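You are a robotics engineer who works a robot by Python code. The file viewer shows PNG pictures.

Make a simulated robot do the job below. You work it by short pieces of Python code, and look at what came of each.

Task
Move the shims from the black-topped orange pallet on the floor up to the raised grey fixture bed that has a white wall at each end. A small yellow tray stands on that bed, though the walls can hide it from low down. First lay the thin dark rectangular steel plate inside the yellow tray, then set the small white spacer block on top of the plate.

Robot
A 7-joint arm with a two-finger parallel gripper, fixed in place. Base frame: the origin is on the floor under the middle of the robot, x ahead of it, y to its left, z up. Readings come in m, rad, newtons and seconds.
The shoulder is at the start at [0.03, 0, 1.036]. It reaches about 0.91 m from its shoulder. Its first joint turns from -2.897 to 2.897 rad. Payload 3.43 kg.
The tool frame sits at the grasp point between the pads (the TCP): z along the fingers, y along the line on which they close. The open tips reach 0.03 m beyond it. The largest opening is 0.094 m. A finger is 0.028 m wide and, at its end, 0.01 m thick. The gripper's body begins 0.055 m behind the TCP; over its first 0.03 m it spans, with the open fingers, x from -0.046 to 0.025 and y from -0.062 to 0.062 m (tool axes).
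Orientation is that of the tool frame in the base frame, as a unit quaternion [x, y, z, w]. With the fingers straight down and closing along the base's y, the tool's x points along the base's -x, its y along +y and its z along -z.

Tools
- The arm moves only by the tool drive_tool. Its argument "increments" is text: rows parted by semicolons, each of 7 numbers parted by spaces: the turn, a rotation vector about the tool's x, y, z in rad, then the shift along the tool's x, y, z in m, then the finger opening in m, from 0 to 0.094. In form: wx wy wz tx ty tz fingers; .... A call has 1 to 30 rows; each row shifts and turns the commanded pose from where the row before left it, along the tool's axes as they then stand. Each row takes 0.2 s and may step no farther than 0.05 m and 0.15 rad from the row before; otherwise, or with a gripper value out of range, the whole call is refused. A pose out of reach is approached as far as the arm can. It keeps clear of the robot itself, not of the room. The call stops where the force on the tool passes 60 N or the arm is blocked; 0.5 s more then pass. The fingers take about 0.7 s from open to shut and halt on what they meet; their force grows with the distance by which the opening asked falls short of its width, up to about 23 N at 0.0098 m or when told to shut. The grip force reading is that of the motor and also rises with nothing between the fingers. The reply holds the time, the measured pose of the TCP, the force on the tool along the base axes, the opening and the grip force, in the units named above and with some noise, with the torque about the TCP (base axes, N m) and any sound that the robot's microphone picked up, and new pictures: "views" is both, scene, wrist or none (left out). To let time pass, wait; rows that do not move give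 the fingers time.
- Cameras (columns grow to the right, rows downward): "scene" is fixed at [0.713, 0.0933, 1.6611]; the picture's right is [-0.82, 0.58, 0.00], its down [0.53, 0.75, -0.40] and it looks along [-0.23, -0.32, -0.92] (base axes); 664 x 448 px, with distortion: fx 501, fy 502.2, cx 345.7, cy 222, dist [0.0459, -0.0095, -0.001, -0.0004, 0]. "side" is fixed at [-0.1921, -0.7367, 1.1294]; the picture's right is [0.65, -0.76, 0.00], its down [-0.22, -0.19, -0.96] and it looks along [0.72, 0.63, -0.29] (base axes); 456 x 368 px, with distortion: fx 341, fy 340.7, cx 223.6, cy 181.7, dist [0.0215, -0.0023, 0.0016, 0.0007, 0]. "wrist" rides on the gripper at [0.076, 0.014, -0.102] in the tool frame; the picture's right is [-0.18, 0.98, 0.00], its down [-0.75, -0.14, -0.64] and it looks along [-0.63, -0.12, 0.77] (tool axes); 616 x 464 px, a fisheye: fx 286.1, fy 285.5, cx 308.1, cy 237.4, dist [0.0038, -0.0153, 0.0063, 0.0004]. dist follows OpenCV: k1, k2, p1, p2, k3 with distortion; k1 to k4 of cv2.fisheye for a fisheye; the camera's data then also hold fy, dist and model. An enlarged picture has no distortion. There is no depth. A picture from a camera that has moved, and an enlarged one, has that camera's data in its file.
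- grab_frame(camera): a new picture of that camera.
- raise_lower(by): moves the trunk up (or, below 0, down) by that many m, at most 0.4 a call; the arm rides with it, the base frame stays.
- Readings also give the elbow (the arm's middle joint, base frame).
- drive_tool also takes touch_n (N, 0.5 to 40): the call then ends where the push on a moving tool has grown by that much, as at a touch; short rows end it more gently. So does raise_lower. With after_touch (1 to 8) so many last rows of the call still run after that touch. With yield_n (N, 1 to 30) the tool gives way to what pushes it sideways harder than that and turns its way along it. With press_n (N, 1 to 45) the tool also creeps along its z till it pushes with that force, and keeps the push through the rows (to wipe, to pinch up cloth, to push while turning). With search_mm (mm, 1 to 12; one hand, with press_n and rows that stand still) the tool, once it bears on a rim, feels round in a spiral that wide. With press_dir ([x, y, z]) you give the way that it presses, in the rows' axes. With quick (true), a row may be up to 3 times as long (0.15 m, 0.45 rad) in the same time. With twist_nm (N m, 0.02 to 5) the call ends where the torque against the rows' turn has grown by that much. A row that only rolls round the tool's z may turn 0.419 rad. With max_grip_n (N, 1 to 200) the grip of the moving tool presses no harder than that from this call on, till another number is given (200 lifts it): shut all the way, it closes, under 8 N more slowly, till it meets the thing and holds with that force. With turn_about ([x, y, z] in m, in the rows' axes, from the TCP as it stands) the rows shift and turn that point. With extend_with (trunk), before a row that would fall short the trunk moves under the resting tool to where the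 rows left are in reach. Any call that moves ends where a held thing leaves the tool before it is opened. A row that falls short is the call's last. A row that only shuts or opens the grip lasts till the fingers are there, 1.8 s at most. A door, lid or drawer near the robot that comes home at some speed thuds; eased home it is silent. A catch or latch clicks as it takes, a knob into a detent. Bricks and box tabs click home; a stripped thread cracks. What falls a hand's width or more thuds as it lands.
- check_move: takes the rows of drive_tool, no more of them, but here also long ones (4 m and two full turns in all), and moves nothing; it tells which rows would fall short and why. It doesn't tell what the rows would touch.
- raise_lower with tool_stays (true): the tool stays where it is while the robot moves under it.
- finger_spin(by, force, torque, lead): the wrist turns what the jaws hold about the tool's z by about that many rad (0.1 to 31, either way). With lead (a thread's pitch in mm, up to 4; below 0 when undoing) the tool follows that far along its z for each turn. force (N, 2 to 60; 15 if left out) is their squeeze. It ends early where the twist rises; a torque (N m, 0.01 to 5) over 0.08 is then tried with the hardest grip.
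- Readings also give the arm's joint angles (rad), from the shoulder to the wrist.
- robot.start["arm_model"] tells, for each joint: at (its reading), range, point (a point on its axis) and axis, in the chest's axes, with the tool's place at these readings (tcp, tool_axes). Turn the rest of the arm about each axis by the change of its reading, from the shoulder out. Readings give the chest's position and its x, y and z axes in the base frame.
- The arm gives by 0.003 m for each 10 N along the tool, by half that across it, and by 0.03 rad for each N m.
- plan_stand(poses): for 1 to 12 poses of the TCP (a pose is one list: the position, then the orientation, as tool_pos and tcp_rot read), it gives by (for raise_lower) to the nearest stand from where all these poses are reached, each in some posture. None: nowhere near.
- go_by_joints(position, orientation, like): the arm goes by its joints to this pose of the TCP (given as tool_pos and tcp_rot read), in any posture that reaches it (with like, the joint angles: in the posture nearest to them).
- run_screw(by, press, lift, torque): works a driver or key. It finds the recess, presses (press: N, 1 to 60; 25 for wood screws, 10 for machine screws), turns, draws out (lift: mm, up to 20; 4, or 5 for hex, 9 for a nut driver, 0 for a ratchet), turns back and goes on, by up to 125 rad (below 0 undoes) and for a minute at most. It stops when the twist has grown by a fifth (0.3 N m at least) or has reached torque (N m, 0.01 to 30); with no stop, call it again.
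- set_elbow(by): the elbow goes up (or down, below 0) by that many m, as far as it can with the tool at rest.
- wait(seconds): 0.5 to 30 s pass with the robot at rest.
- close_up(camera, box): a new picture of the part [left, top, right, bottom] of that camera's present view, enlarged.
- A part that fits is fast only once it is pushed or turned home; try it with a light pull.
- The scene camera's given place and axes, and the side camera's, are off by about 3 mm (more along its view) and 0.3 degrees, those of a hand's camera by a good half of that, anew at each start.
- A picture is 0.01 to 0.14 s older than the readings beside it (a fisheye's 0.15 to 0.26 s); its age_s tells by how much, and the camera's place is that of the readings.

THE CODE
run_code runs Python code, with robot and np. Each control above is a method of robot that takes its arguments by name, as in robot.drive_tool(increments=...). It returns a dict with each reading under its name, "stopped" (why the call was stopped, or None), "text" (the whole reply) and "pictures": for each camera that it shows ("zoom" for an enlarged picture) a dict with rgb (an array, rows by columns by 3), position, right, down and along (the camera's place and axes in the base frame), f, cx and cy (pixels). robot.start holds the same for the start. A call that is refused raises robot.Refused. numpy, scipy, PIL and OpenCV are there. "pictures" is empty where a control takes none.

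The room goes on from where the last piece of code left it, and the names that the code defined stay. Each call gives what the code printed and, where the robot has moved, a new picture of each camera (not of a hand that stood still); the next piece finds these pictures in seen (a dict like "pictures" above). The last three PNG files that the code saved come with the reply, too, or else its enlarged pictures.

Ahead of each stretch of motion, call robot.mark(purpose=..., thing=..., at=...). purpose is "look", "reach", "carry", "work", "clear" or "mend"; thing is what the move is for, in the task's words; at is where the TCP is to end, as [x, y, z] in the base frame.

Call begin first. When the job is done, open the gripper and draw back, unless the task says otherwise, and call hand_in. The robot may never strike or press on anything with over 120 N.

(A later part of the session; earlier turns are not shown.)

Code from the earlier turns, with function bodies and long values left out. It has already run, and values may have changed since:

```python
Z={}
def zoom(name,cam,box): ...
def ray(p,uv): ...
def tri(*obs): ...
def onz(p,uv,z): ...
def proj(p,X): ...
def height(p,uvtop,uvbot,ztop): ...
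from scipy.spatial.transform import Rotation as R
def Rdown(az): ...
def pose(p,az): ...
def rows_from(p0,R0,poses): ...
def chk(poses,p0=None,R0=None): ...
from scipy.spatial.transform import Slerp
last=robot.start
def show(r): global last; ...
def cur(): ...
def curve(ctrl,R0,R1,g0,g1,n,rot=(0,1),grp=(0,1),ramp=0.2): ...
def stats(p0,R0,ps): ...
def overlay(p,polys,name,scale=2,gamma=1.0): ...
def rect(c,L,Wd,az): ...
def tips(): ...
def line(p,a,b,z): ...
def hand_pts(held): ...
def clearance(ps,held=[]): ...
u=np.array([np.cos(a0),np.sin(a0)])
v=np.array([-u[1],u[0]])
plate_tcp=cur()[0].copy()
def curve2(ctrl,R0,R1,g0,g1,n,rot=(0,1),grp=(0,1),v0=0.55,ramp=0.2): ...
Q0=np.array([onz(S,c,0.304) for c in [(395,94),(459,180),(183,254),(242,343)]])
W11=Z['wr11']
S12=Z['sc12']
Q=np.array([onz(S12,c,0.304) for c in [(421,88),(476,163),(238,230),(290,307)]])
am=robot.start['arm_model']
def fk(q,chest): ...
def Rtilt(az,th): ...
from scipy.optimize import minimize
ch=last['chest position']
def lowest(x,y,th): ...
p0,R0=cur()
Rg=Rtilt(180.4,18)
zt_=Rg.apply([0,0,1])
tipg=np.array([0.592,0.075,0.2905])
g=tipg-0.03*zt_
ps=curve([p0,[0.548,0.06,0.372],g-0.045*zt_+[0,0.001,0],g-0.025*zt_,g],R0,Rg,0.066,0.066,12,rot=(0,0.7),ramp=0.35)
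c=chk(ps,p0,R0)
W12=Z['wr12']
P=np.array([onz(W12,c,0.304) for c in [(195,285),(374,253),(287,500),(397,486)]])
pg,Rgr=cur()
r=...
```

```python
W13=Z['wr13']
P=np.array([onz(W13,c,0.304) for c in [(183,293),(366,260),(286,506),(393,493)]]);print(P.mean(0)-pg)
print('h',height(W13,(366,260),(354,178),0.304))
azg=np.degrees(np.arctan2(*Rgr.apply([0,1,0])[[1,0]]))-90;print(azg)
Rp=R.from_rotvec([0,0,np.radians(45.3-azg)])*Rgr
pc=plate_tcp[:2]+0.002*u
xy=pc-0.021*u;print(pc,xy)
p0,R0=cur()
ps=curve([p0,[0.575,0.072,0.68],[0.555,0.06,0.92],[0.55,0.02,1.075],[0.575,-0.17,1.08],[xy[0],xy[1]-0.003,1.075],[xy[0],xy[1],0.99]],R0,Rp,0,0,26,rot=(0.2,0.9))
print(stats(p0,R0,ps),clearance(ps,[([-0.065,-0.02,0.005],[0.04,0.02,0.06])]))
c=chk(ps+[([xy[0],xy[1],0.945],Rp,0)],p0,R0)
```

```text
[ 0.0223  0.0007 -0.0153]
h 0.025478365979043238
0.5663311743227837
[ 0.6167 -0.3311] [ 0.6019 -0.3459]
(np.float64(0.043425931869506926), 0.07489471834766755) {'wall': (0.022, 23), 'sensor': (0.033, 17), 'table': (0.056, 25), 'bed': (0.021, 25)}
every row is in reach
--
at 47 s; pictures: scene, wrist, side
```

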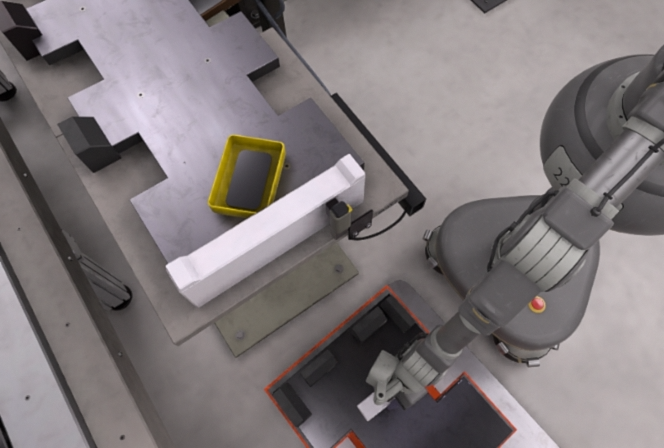

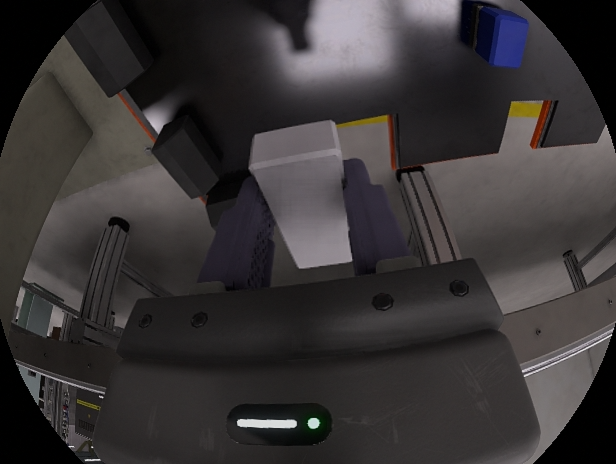

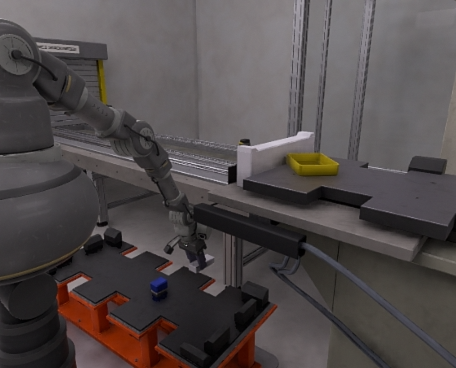

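```python
Pz=np.array([p0]+[p[0] for p in ps]);s=np.cumsum(np.linalg.norm(np.diff(Pz,axis=0),axis=1))
ss=lambda w:(lambda w:w*w*(3-2*w))(np.clip(w,0,1))
ps2=[(p,Rr*R.from_rotvec([0,np.radians(11)*ss(si/0.14)*(1-ss((si-0.35)/0.45)),0]),g_) for (p,Rr,g_),si in zip(ps,s)]
from scipy.optimize import least_squares
q=np.array(last['joint angles']);Qs=[]
for p,Rr,_ in ps2:
    q0=q.copy()
    def res(q):
        a,b=fk(q,last['chest position']);return np.r_[(a-p)*100,(Rr.inv()*b).as_rotvec()*30,0.1*(q-q0)]
    q=least_squares(res,q0).x;Qs.append(q)
Qs=np.array(Qs);print(Qs[::2].round(2))
st=stats(p0,R0,ps2);cl=clearance(ps2,[([-0.065,-0.02,0.005],[0.04,0.02,0.06])]);print(st,cl)
c=chk(ps2,p0,R0)
if 'would fall short' not in c['text'] and Qs[:,5].min()>0.08 and min(x[0] for x in cl.values())>0.018:
    robot.mark(purpose="carry",thing="small white spacer block",at=[float(xy[0]),float(xy[1]),0.951])
    r=show(robot.drive_tool(increments=rows_from(p0,R0,ps2)))
    zoom('wr15','wrist',[170,10,450,290])
    zoom('si15','side',[272,115,352,190])
    zoom('sc15','scene',[190,120,310,230])
```

```text
[[-0.19  1.99 -0.08  0.72  0.04  0.13  0.19]
 [-0.18  1.8  -0.05  0.97  0.03  0.13  0.16]
 [-0.15  1.56 -0.02  1.2   0.02  0.26  0.13]
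 [-0.15  1.32 -0.02  1.45  0.01  0.25  0.12]
 [-0.12  1.1  -0.    1.62 -0.02  0.3   0.07]
 [-0.07  0.89  0.04  1.74 -0.06  0.39 -0.03]
 [ 0.03  0.69  0.12  1.81 -0.08  0.49 -0.19]
 [ 0.24  0.56  0.25  1.81 -0.05  0.61 -0.47]
 [ 0.5   0.57  0.35  1.72  0.    0.69 -0.82]
 [ 0.68  0.68  0.41  1.55  0.02  0.81 -1.1 ]
 [ 0.77  0.82  0.41  1.29 -0.01  0.98 -1.27]
 [ 0.8   1.01  0.39  1.02 -0.03  1.09 -1.37]
 [ 0.8   1.1   0.38  0.96 -0.04  1.06 -1.4 ]]
(np.float64(0.043425931869506926), 0.07940383714244144) {'wall': (0.022, 23), 'sensor': (0.034, 17), 'table': (0.056, 25), 'bed': (0.021, 25)}
every row is in reach
--
clock: 52.6
tool_pos: [0.6001, -0.3455, 0.9921]
tcp_rot: [-0.38, 0.913, 0.057, 0.139]
wrist_force: [0.4, 0.3, -1.4]
ft_torque: [-0.02, -0.04, 0.0]
finger_gap: 0.0394
grip_force: 22.8
joint angles: [0.803, 1.108, 0.384, 0.969, -0.052, 1.049, -1.396]
elbow: [0.2788, -0.2337, 1.299]
joints allow a turn about the tool's z of: [4.887, -1.92]
trunk travel left (down, up): [-0.18, 0.41]
chest position: [0.0012, -0.0016, 1.1696]
chest axes: [[1.0, 0.0, -0.0004], [0.0, 1.0, 0.0003], [0.0004, -0.0003, 1.0]]
wr15 (616, 616, 3) {'position': array([ 0.5177, -0.4096,  1.0659]), 'right': array([-0.5716,  0.8187,  0.0543]), 'down': array([0.4739, 0.2754, 0.8364]), 'along': array([ 0.6698,  0.5038, -0.5454]), 'f': 431.1, 'cx': 302.5, 'cy': 515.6, 'age_s': 0.225}
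si15 (373, 456, 3) {'position': array([-0.1921, -0.7367,  1.1294]), 'right': array([ 0.6549, -0.7557,  0.    ]), 'down': array([-0.2168, -0.1879, -0.958 ]), 'along': array([ 0.724 ,  0.6273, -0.2869]), 'f': 1692.8, 'cx': -209.5, 'cy': 331.3, 'age_s': 0.018}
sc15 (447, 664, 3) {'position': array([0.713 , 0.0933, 1.6611]), 'right': array([-0.818 ,  0.5753,  0.    ]), 'down': array([ 0.5284,  0.7513, -0.3954]), 'along': array([-0.2275, -0.3235, -0.9185]), 'f': 2046.3, 'cx': 721.2, 'cy': 414.2, 'age_s': 0.038}
at 53 s; pictures: scene, wrist, side, wr15.png, si15.png, sc15.png
```

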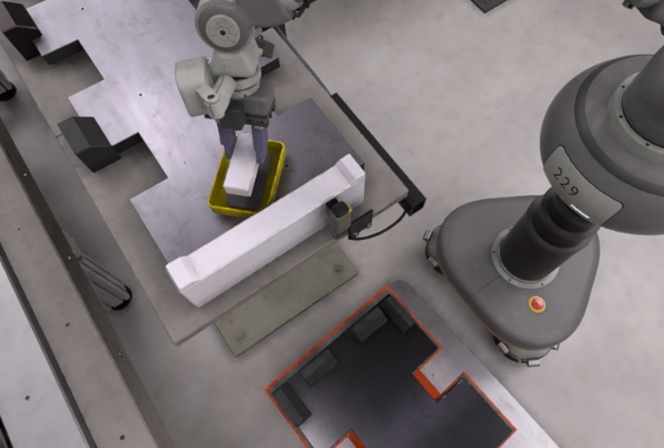

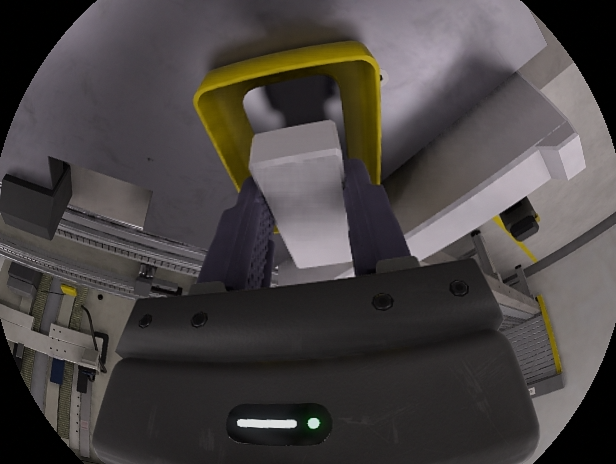

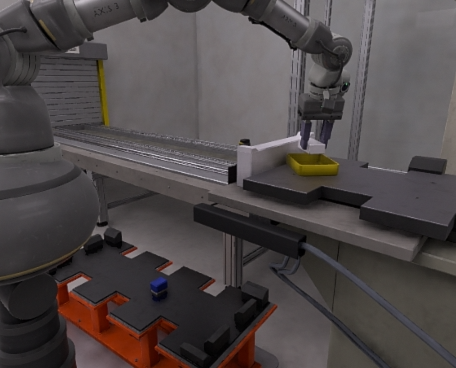

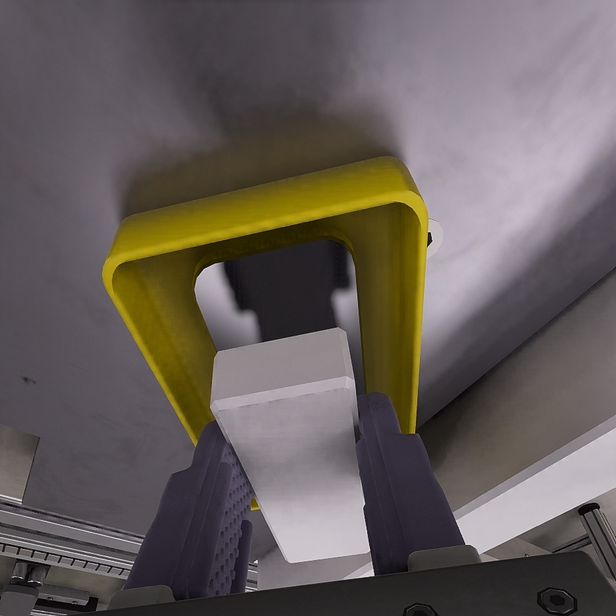

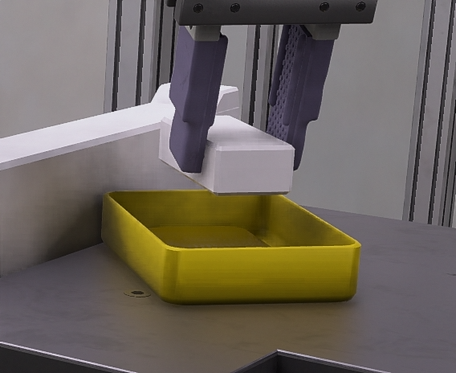

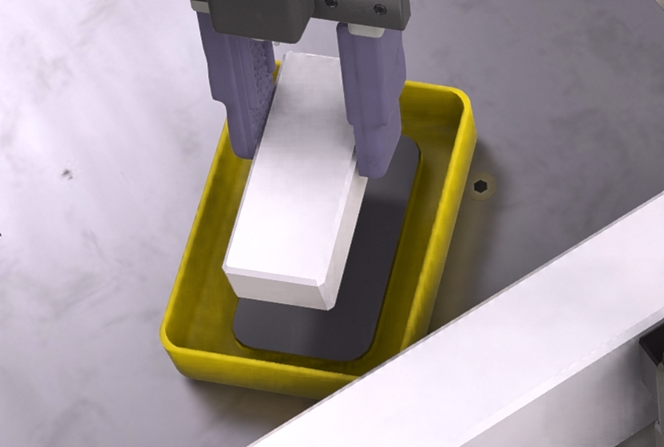

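```python
p0,R0=cur();W15=Z['wr15'];S15=Z['sc15'];zb=p0[2]-0.0153
def uv_(M): return np.array([(M[:2]-p0[:2])@u,(M[:2]-p0[:2])@v])
print('wrist block',[uv_(onz(W15,c,zb)) for c in [(217,411),(348,388),(290,561),(368,553)]])
print('wrist plate',[uv_(onz(W15,c,0.9115)) for c in [(195,295),(216,348),(218,263),(322,240),(355,275),(364,385)]])
print('scene block',[uv_(onz(S15,c,zb)) for c in [(287,53),(226,266),(320,280)]])
print('scene plate',[uv_(onz(Z['sc10'],c,0.9115)) for c in [(312,121),(400,134),(419,160),(374,338),(340,360),(255,348),(233,322),(286,140)]])
```

```text
wrist block [array([-0.0253, -0.0197]), array([-0.0253,  0.0161]), array([ 0.0674, -0.0183]), array([0.0695, 0.0167])]
wrist plate [array([-0.023 , -0.0325]), array([-0.0005, -0.0326]), array([-0.032 , -0.0207]), array([-0.0321,  0.0153]), array([-0.0183,  0.0253]), array([0.0319, 0.0257])]
scene block [array([-0.0235, -0.0153]), array([ 0.072 , -0.0139]), array([0.0717, 0.0224])]
scene plate [array([-0.0317, -0.0196]), array([-0.0319,  0.0187]), array([-0.0209,  0.0296]), array([0.0632, 0.0306]), array([0.0751, 0.0195]), array([ 0.0758, -0.0157]), array([ 0.066 , -0.0276]), array([-0.0207, -0.0281])]
at 53 s; pictures: none, as the robot has not moved
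```

```python
xy=p0[:2]-0.002*v-0.0005*u
robot.mark(purpose="carry",thing="small white spacer block",at=[float(xy[0]),float(xy[1]),0.952])
zs=list(np.linspace(p0[2],0.961,7)[1:])+[0.958,0.956]+list(np.arange(0.955,0.9425,-0.001))
sl=Slerp([0,1],R.concatenate([R0,Rp]))
ps=[]
for i,z in enumerate(zs):
    f=min(1,(i+1)/4);ps.append((np.r_[p0[:2]+(xy-p0[:2])*f,z],sl(f),0.0))
r=show(robot.drive_tool(increments=rows_from(p0,R0,ps),touch_n=3.5))
zoom('wr16','wrist',[160,30,460,330])
zoom('si16','side',[272,125,352,190])
zoom('sc16','scene',[190,120,310,230])
```

```text
clock: 56.0
tool_pos: [0.6013, -0.3473, 0.953]
tcp_rot: [-0.38, 0.912, 0.059, 0.143]
wrist_force: [-0.3, 0.2, -2.0]
ft_torque: [0.01, -0.03, 0.0]
finger_gap: 0.0394
grip_force: 22.8
joint angles: [0.803, 1.182, 0.382, 0.942, -0.054, 1.004, -1.421]
elbow: [0.2843, -0.2418, 1.2763]
joints allow a turn about the tool's z of: [4.887, -1.92]
trunk travel left (down, up): [-0.18, 0.41]
chest position: [0.0011, -0.0015, 1.1695]
chest axes: [[1.0, 0.0, -0.0003], [0.0, 1.0, 0.0002], [0.0003, -0.0002, 1.0]]
stopped in row 14: the force on the tool changed by as much as was asked; the commanded pose now lies on the row's line, as far along as the tool got
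wr16 (616, 616, 3) {'position': array([ 0.5184, -0.4128,  1.026 ]), 'right': array([-0.5736,  0.8172,  0.0556]), 'down': array([0.4671, 0.2707, 0.8418]), 'along': array([ 0.6729,  0.5088, -0.537 ]), 'f': 418.6, 'cx': 302.8, 'cy': 443.7, 'age_s': 0.223}
si16 (373, 456, 3) {'position': array([-0.1921, -0.7367,  1.1294]), 'right': array([ 0.6549, -0.7557,  0.    ]), 'down': array([-0.2168, -0.1879, -0.958 ]), 'along': array([ 0.724 ,  0.6273, -0.2869]), 'f': 1952.8, 'cx': -276.7, 'cy': 325.0, 'age_s': 0.017}
sc16 (447, 664, 3) {'position': array([0.713 , 0.0933, 1.6611]), 'right': array([-0.818 ,  0.5753,  0.    ]), 'down': array([ 0.5284,  0.7513, -0.3954]), 'along': array([-0.2275, -0.3235, -0.9185]), 'f': 2046.3, 'cx': 721.2, 'cy': 414.2, 'age_s': 0.036}
at 56 s; pictures: scene, wrist, side, wr16.png, si16.png, sc16.png
```

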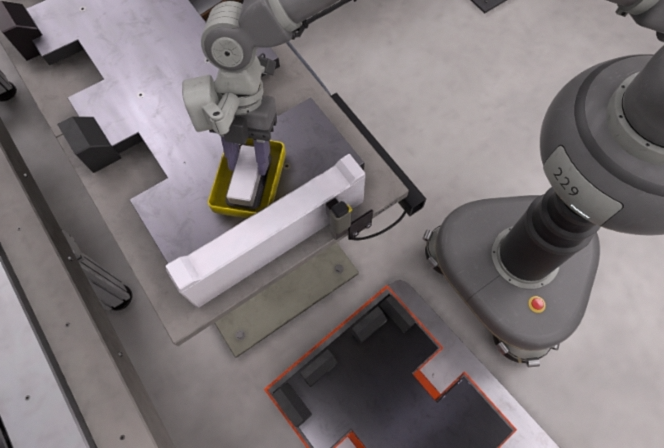

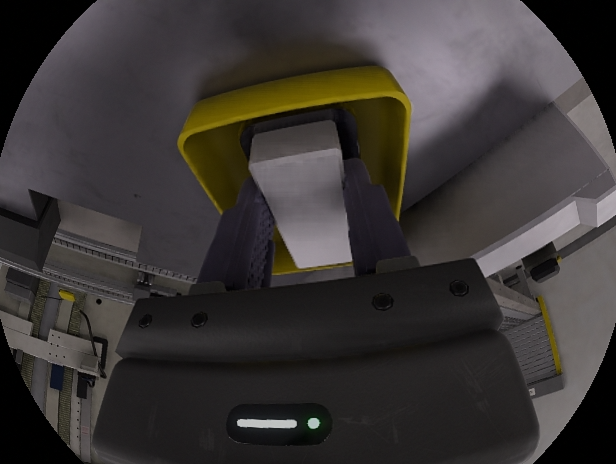

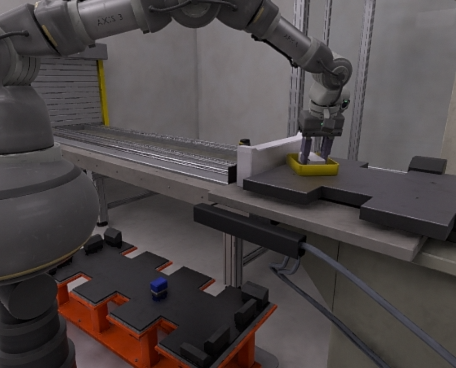

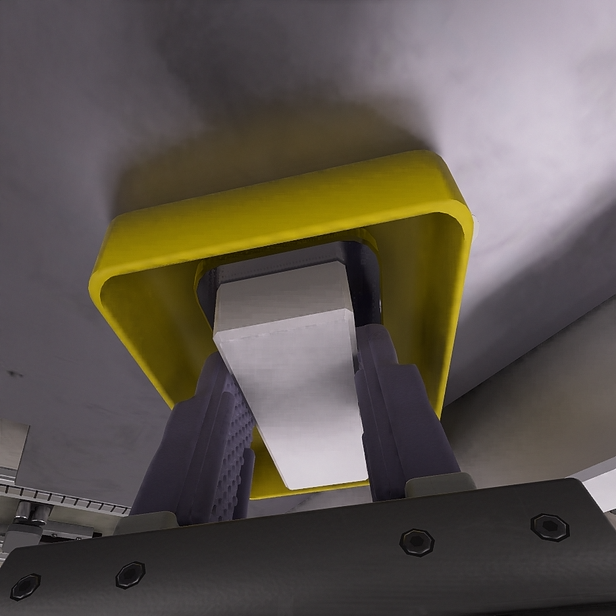

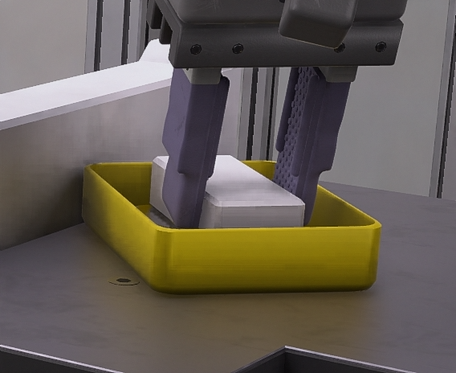

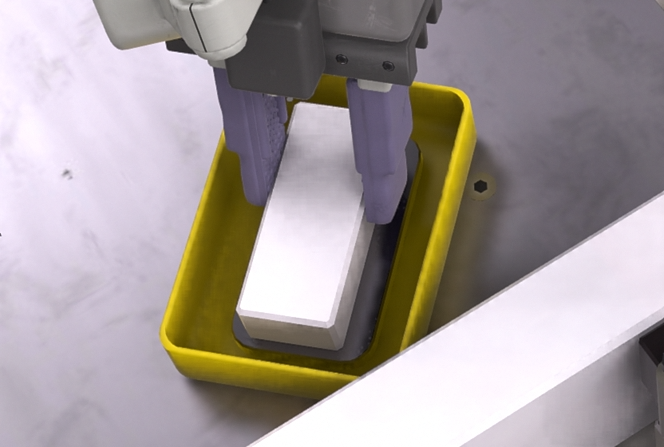

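```python
end=[0.545,-0.375,1.12]
robot.mark(purpose="clear",thing="small white spacer block",at=end)
r=show(robot.drive_tool(increments="0 0 0 0 0 0 0.052"))
p0,R0=cur()
if r['finger_gap']>0.048 and r['grip_force']<3:
    ps=curve([p0,p0+[-0.004,-0.004,0.04],p0+[-0.018,-0.018,0.09],end],R0,R0,0.052,0.094,10,grp=(0.35,0.9),ramp=0.45)
    c=chk(ps,p0,R0)
    if 'would fall short' not in c['text']:
        r=show(robot.drive_tool(increments=rows_from(p0,R0,ps)))
zoom('wr17','wrist',[220,50,400,230])
zoom('si17','side',[275,135,350,195])
zoom('sc17','scene',[190,120,310,230])
```

```text
clock: 57.0
tool_pos: [0.6024, -0.3471, 0.9516]
tcp_rot: [-0.38, 0.912, 0.059, 0.143]
wrist_force: [0.2, -0.7, 0.7]
mean force: [-0.18, -0.19, 0.05]
ft_torque: [0.02, 0.02, 0.02]
finger_gap: 0.0513
grip_force: 0.0
joint angles: [0.803, 1.182, 0.382, 0.948, -0.054, 1.0, -1.419]
elbow: [0.2847, -0.2429, 1.2765]
joints allow a turn about the tool's z of: [4.887, -1.92]
trunk travel left (down, up): [-0.18, 0.41]
chest position: [0.0011, -0.0015, 1.1696]
chest axes: [[1.0, 0.0, -0.0003], [0.0, 1.0, 0.0002], [0.0003, -0.0002, 1.0]]
every row is in reach
--
clock: 59.5
tool_pos: [0.5432, -0.3761, 1.1215]
tcp_rot: [-0.38, 0.912, 0.06, 0.141]
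wrist_force: [-0.3, 0.6, -0.2]
ft_torque: [-0.03, -0.05, -0.01]
finger_gap: 0.0941
grip_force: 0.0
joint angles: [0.929, 0.878, 0.415, 1.033, -0.01, 1.237, -1.443]
elbow: [0.2239, -0.2319, 1.3766]
joints allow a turn about the tool's z of: [4.887, -1.92]
trunk travel left (down, up): [-0.18, 0.41]
chest position: [0.0011, -0.0015, 1.1695]
chest axes: [[1.0, 0.0, -0.0002], [0.0, 1.0, 0.0002], [0.0002, -0.0002, 1.0]]
wr17 (616, 616, 3) {'position': array([ 0.4583, -0.4389,  1.1967]), 'right': array([-0.5734,  0.8173,  0.0565]), 'down': array([0.4686, 0.2706, 0.8409]), 'along': array([ 0.672 ,  0.5087, -0.5382]), 'f': 789.3, 'cx': 301.0, 'cy': 636.4, 'age_s': 0.221}
si17 (373, 456, 3) {'position': array([-0.1921, -0.7367,  1.1294]), 'right': array([ 0.6549, -0.7557,  0.    ]), 'down': array([-0.2168, -0.1879, -0.958 ]), 'along': array([ 0.724 ,  0.6273, -0.2869]), 'f': 2083.6, 'cx': -313.7, 'cy': 288.1, 'age_s': 0.015}
sc17 (447, 664, 3) {'position': array([0.713 , 0.0933, 1.6611]), 'right': array([-0.818 ,  0.5753,  0.    ]), 'down': array([ 0.5284,  0.7513, -0.3954]), 'along': array([-0.2275, -0.3235, -0.9185]), 'f': 2046.3, 'cx': 721.2, 'cy': 414.2, 'age_s': 0.034}
at 60 s; pictures: scene, wrist, side, wr17.png, si17.png, sc17.png
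```

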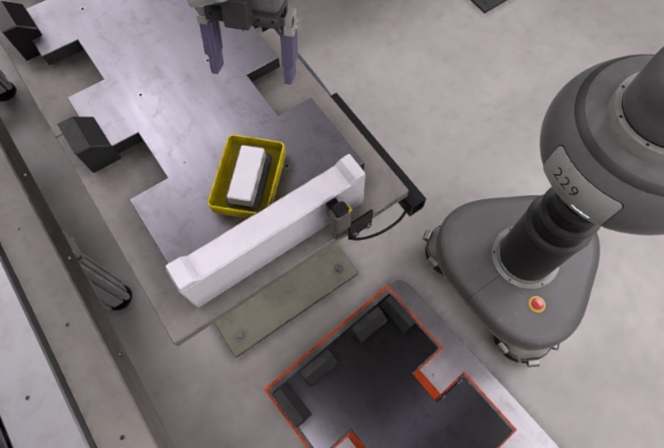

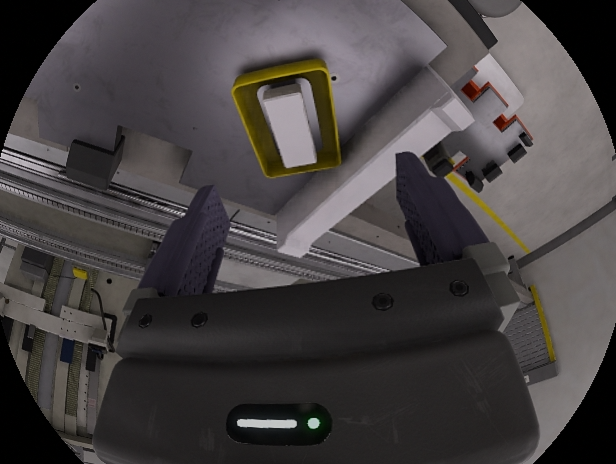

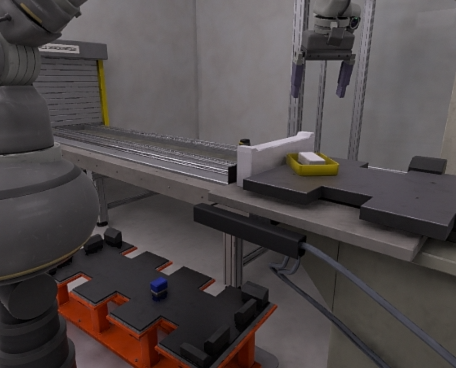

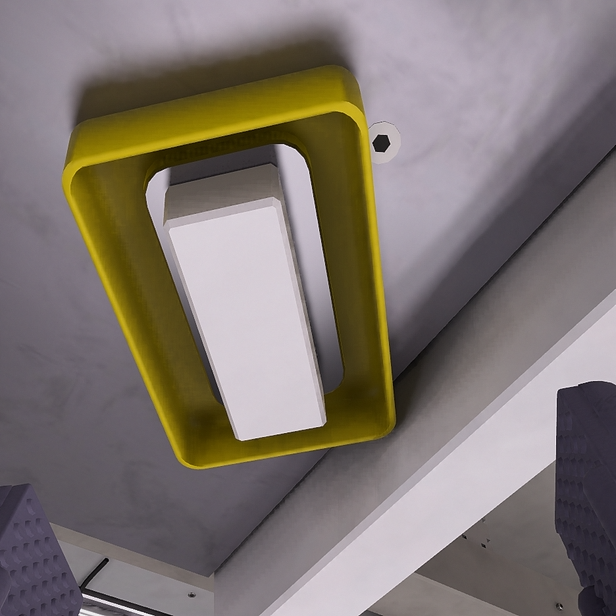

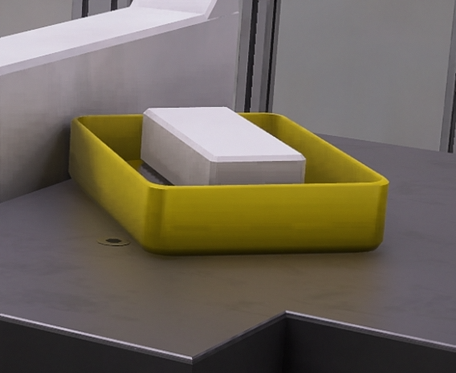

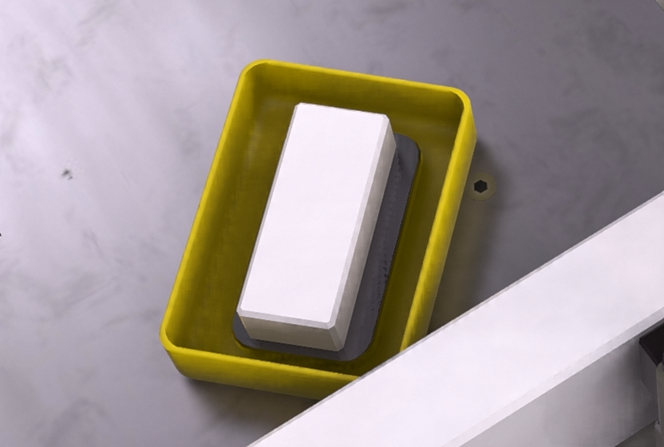

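Request:
hand_in()

```text
Handed in.
```

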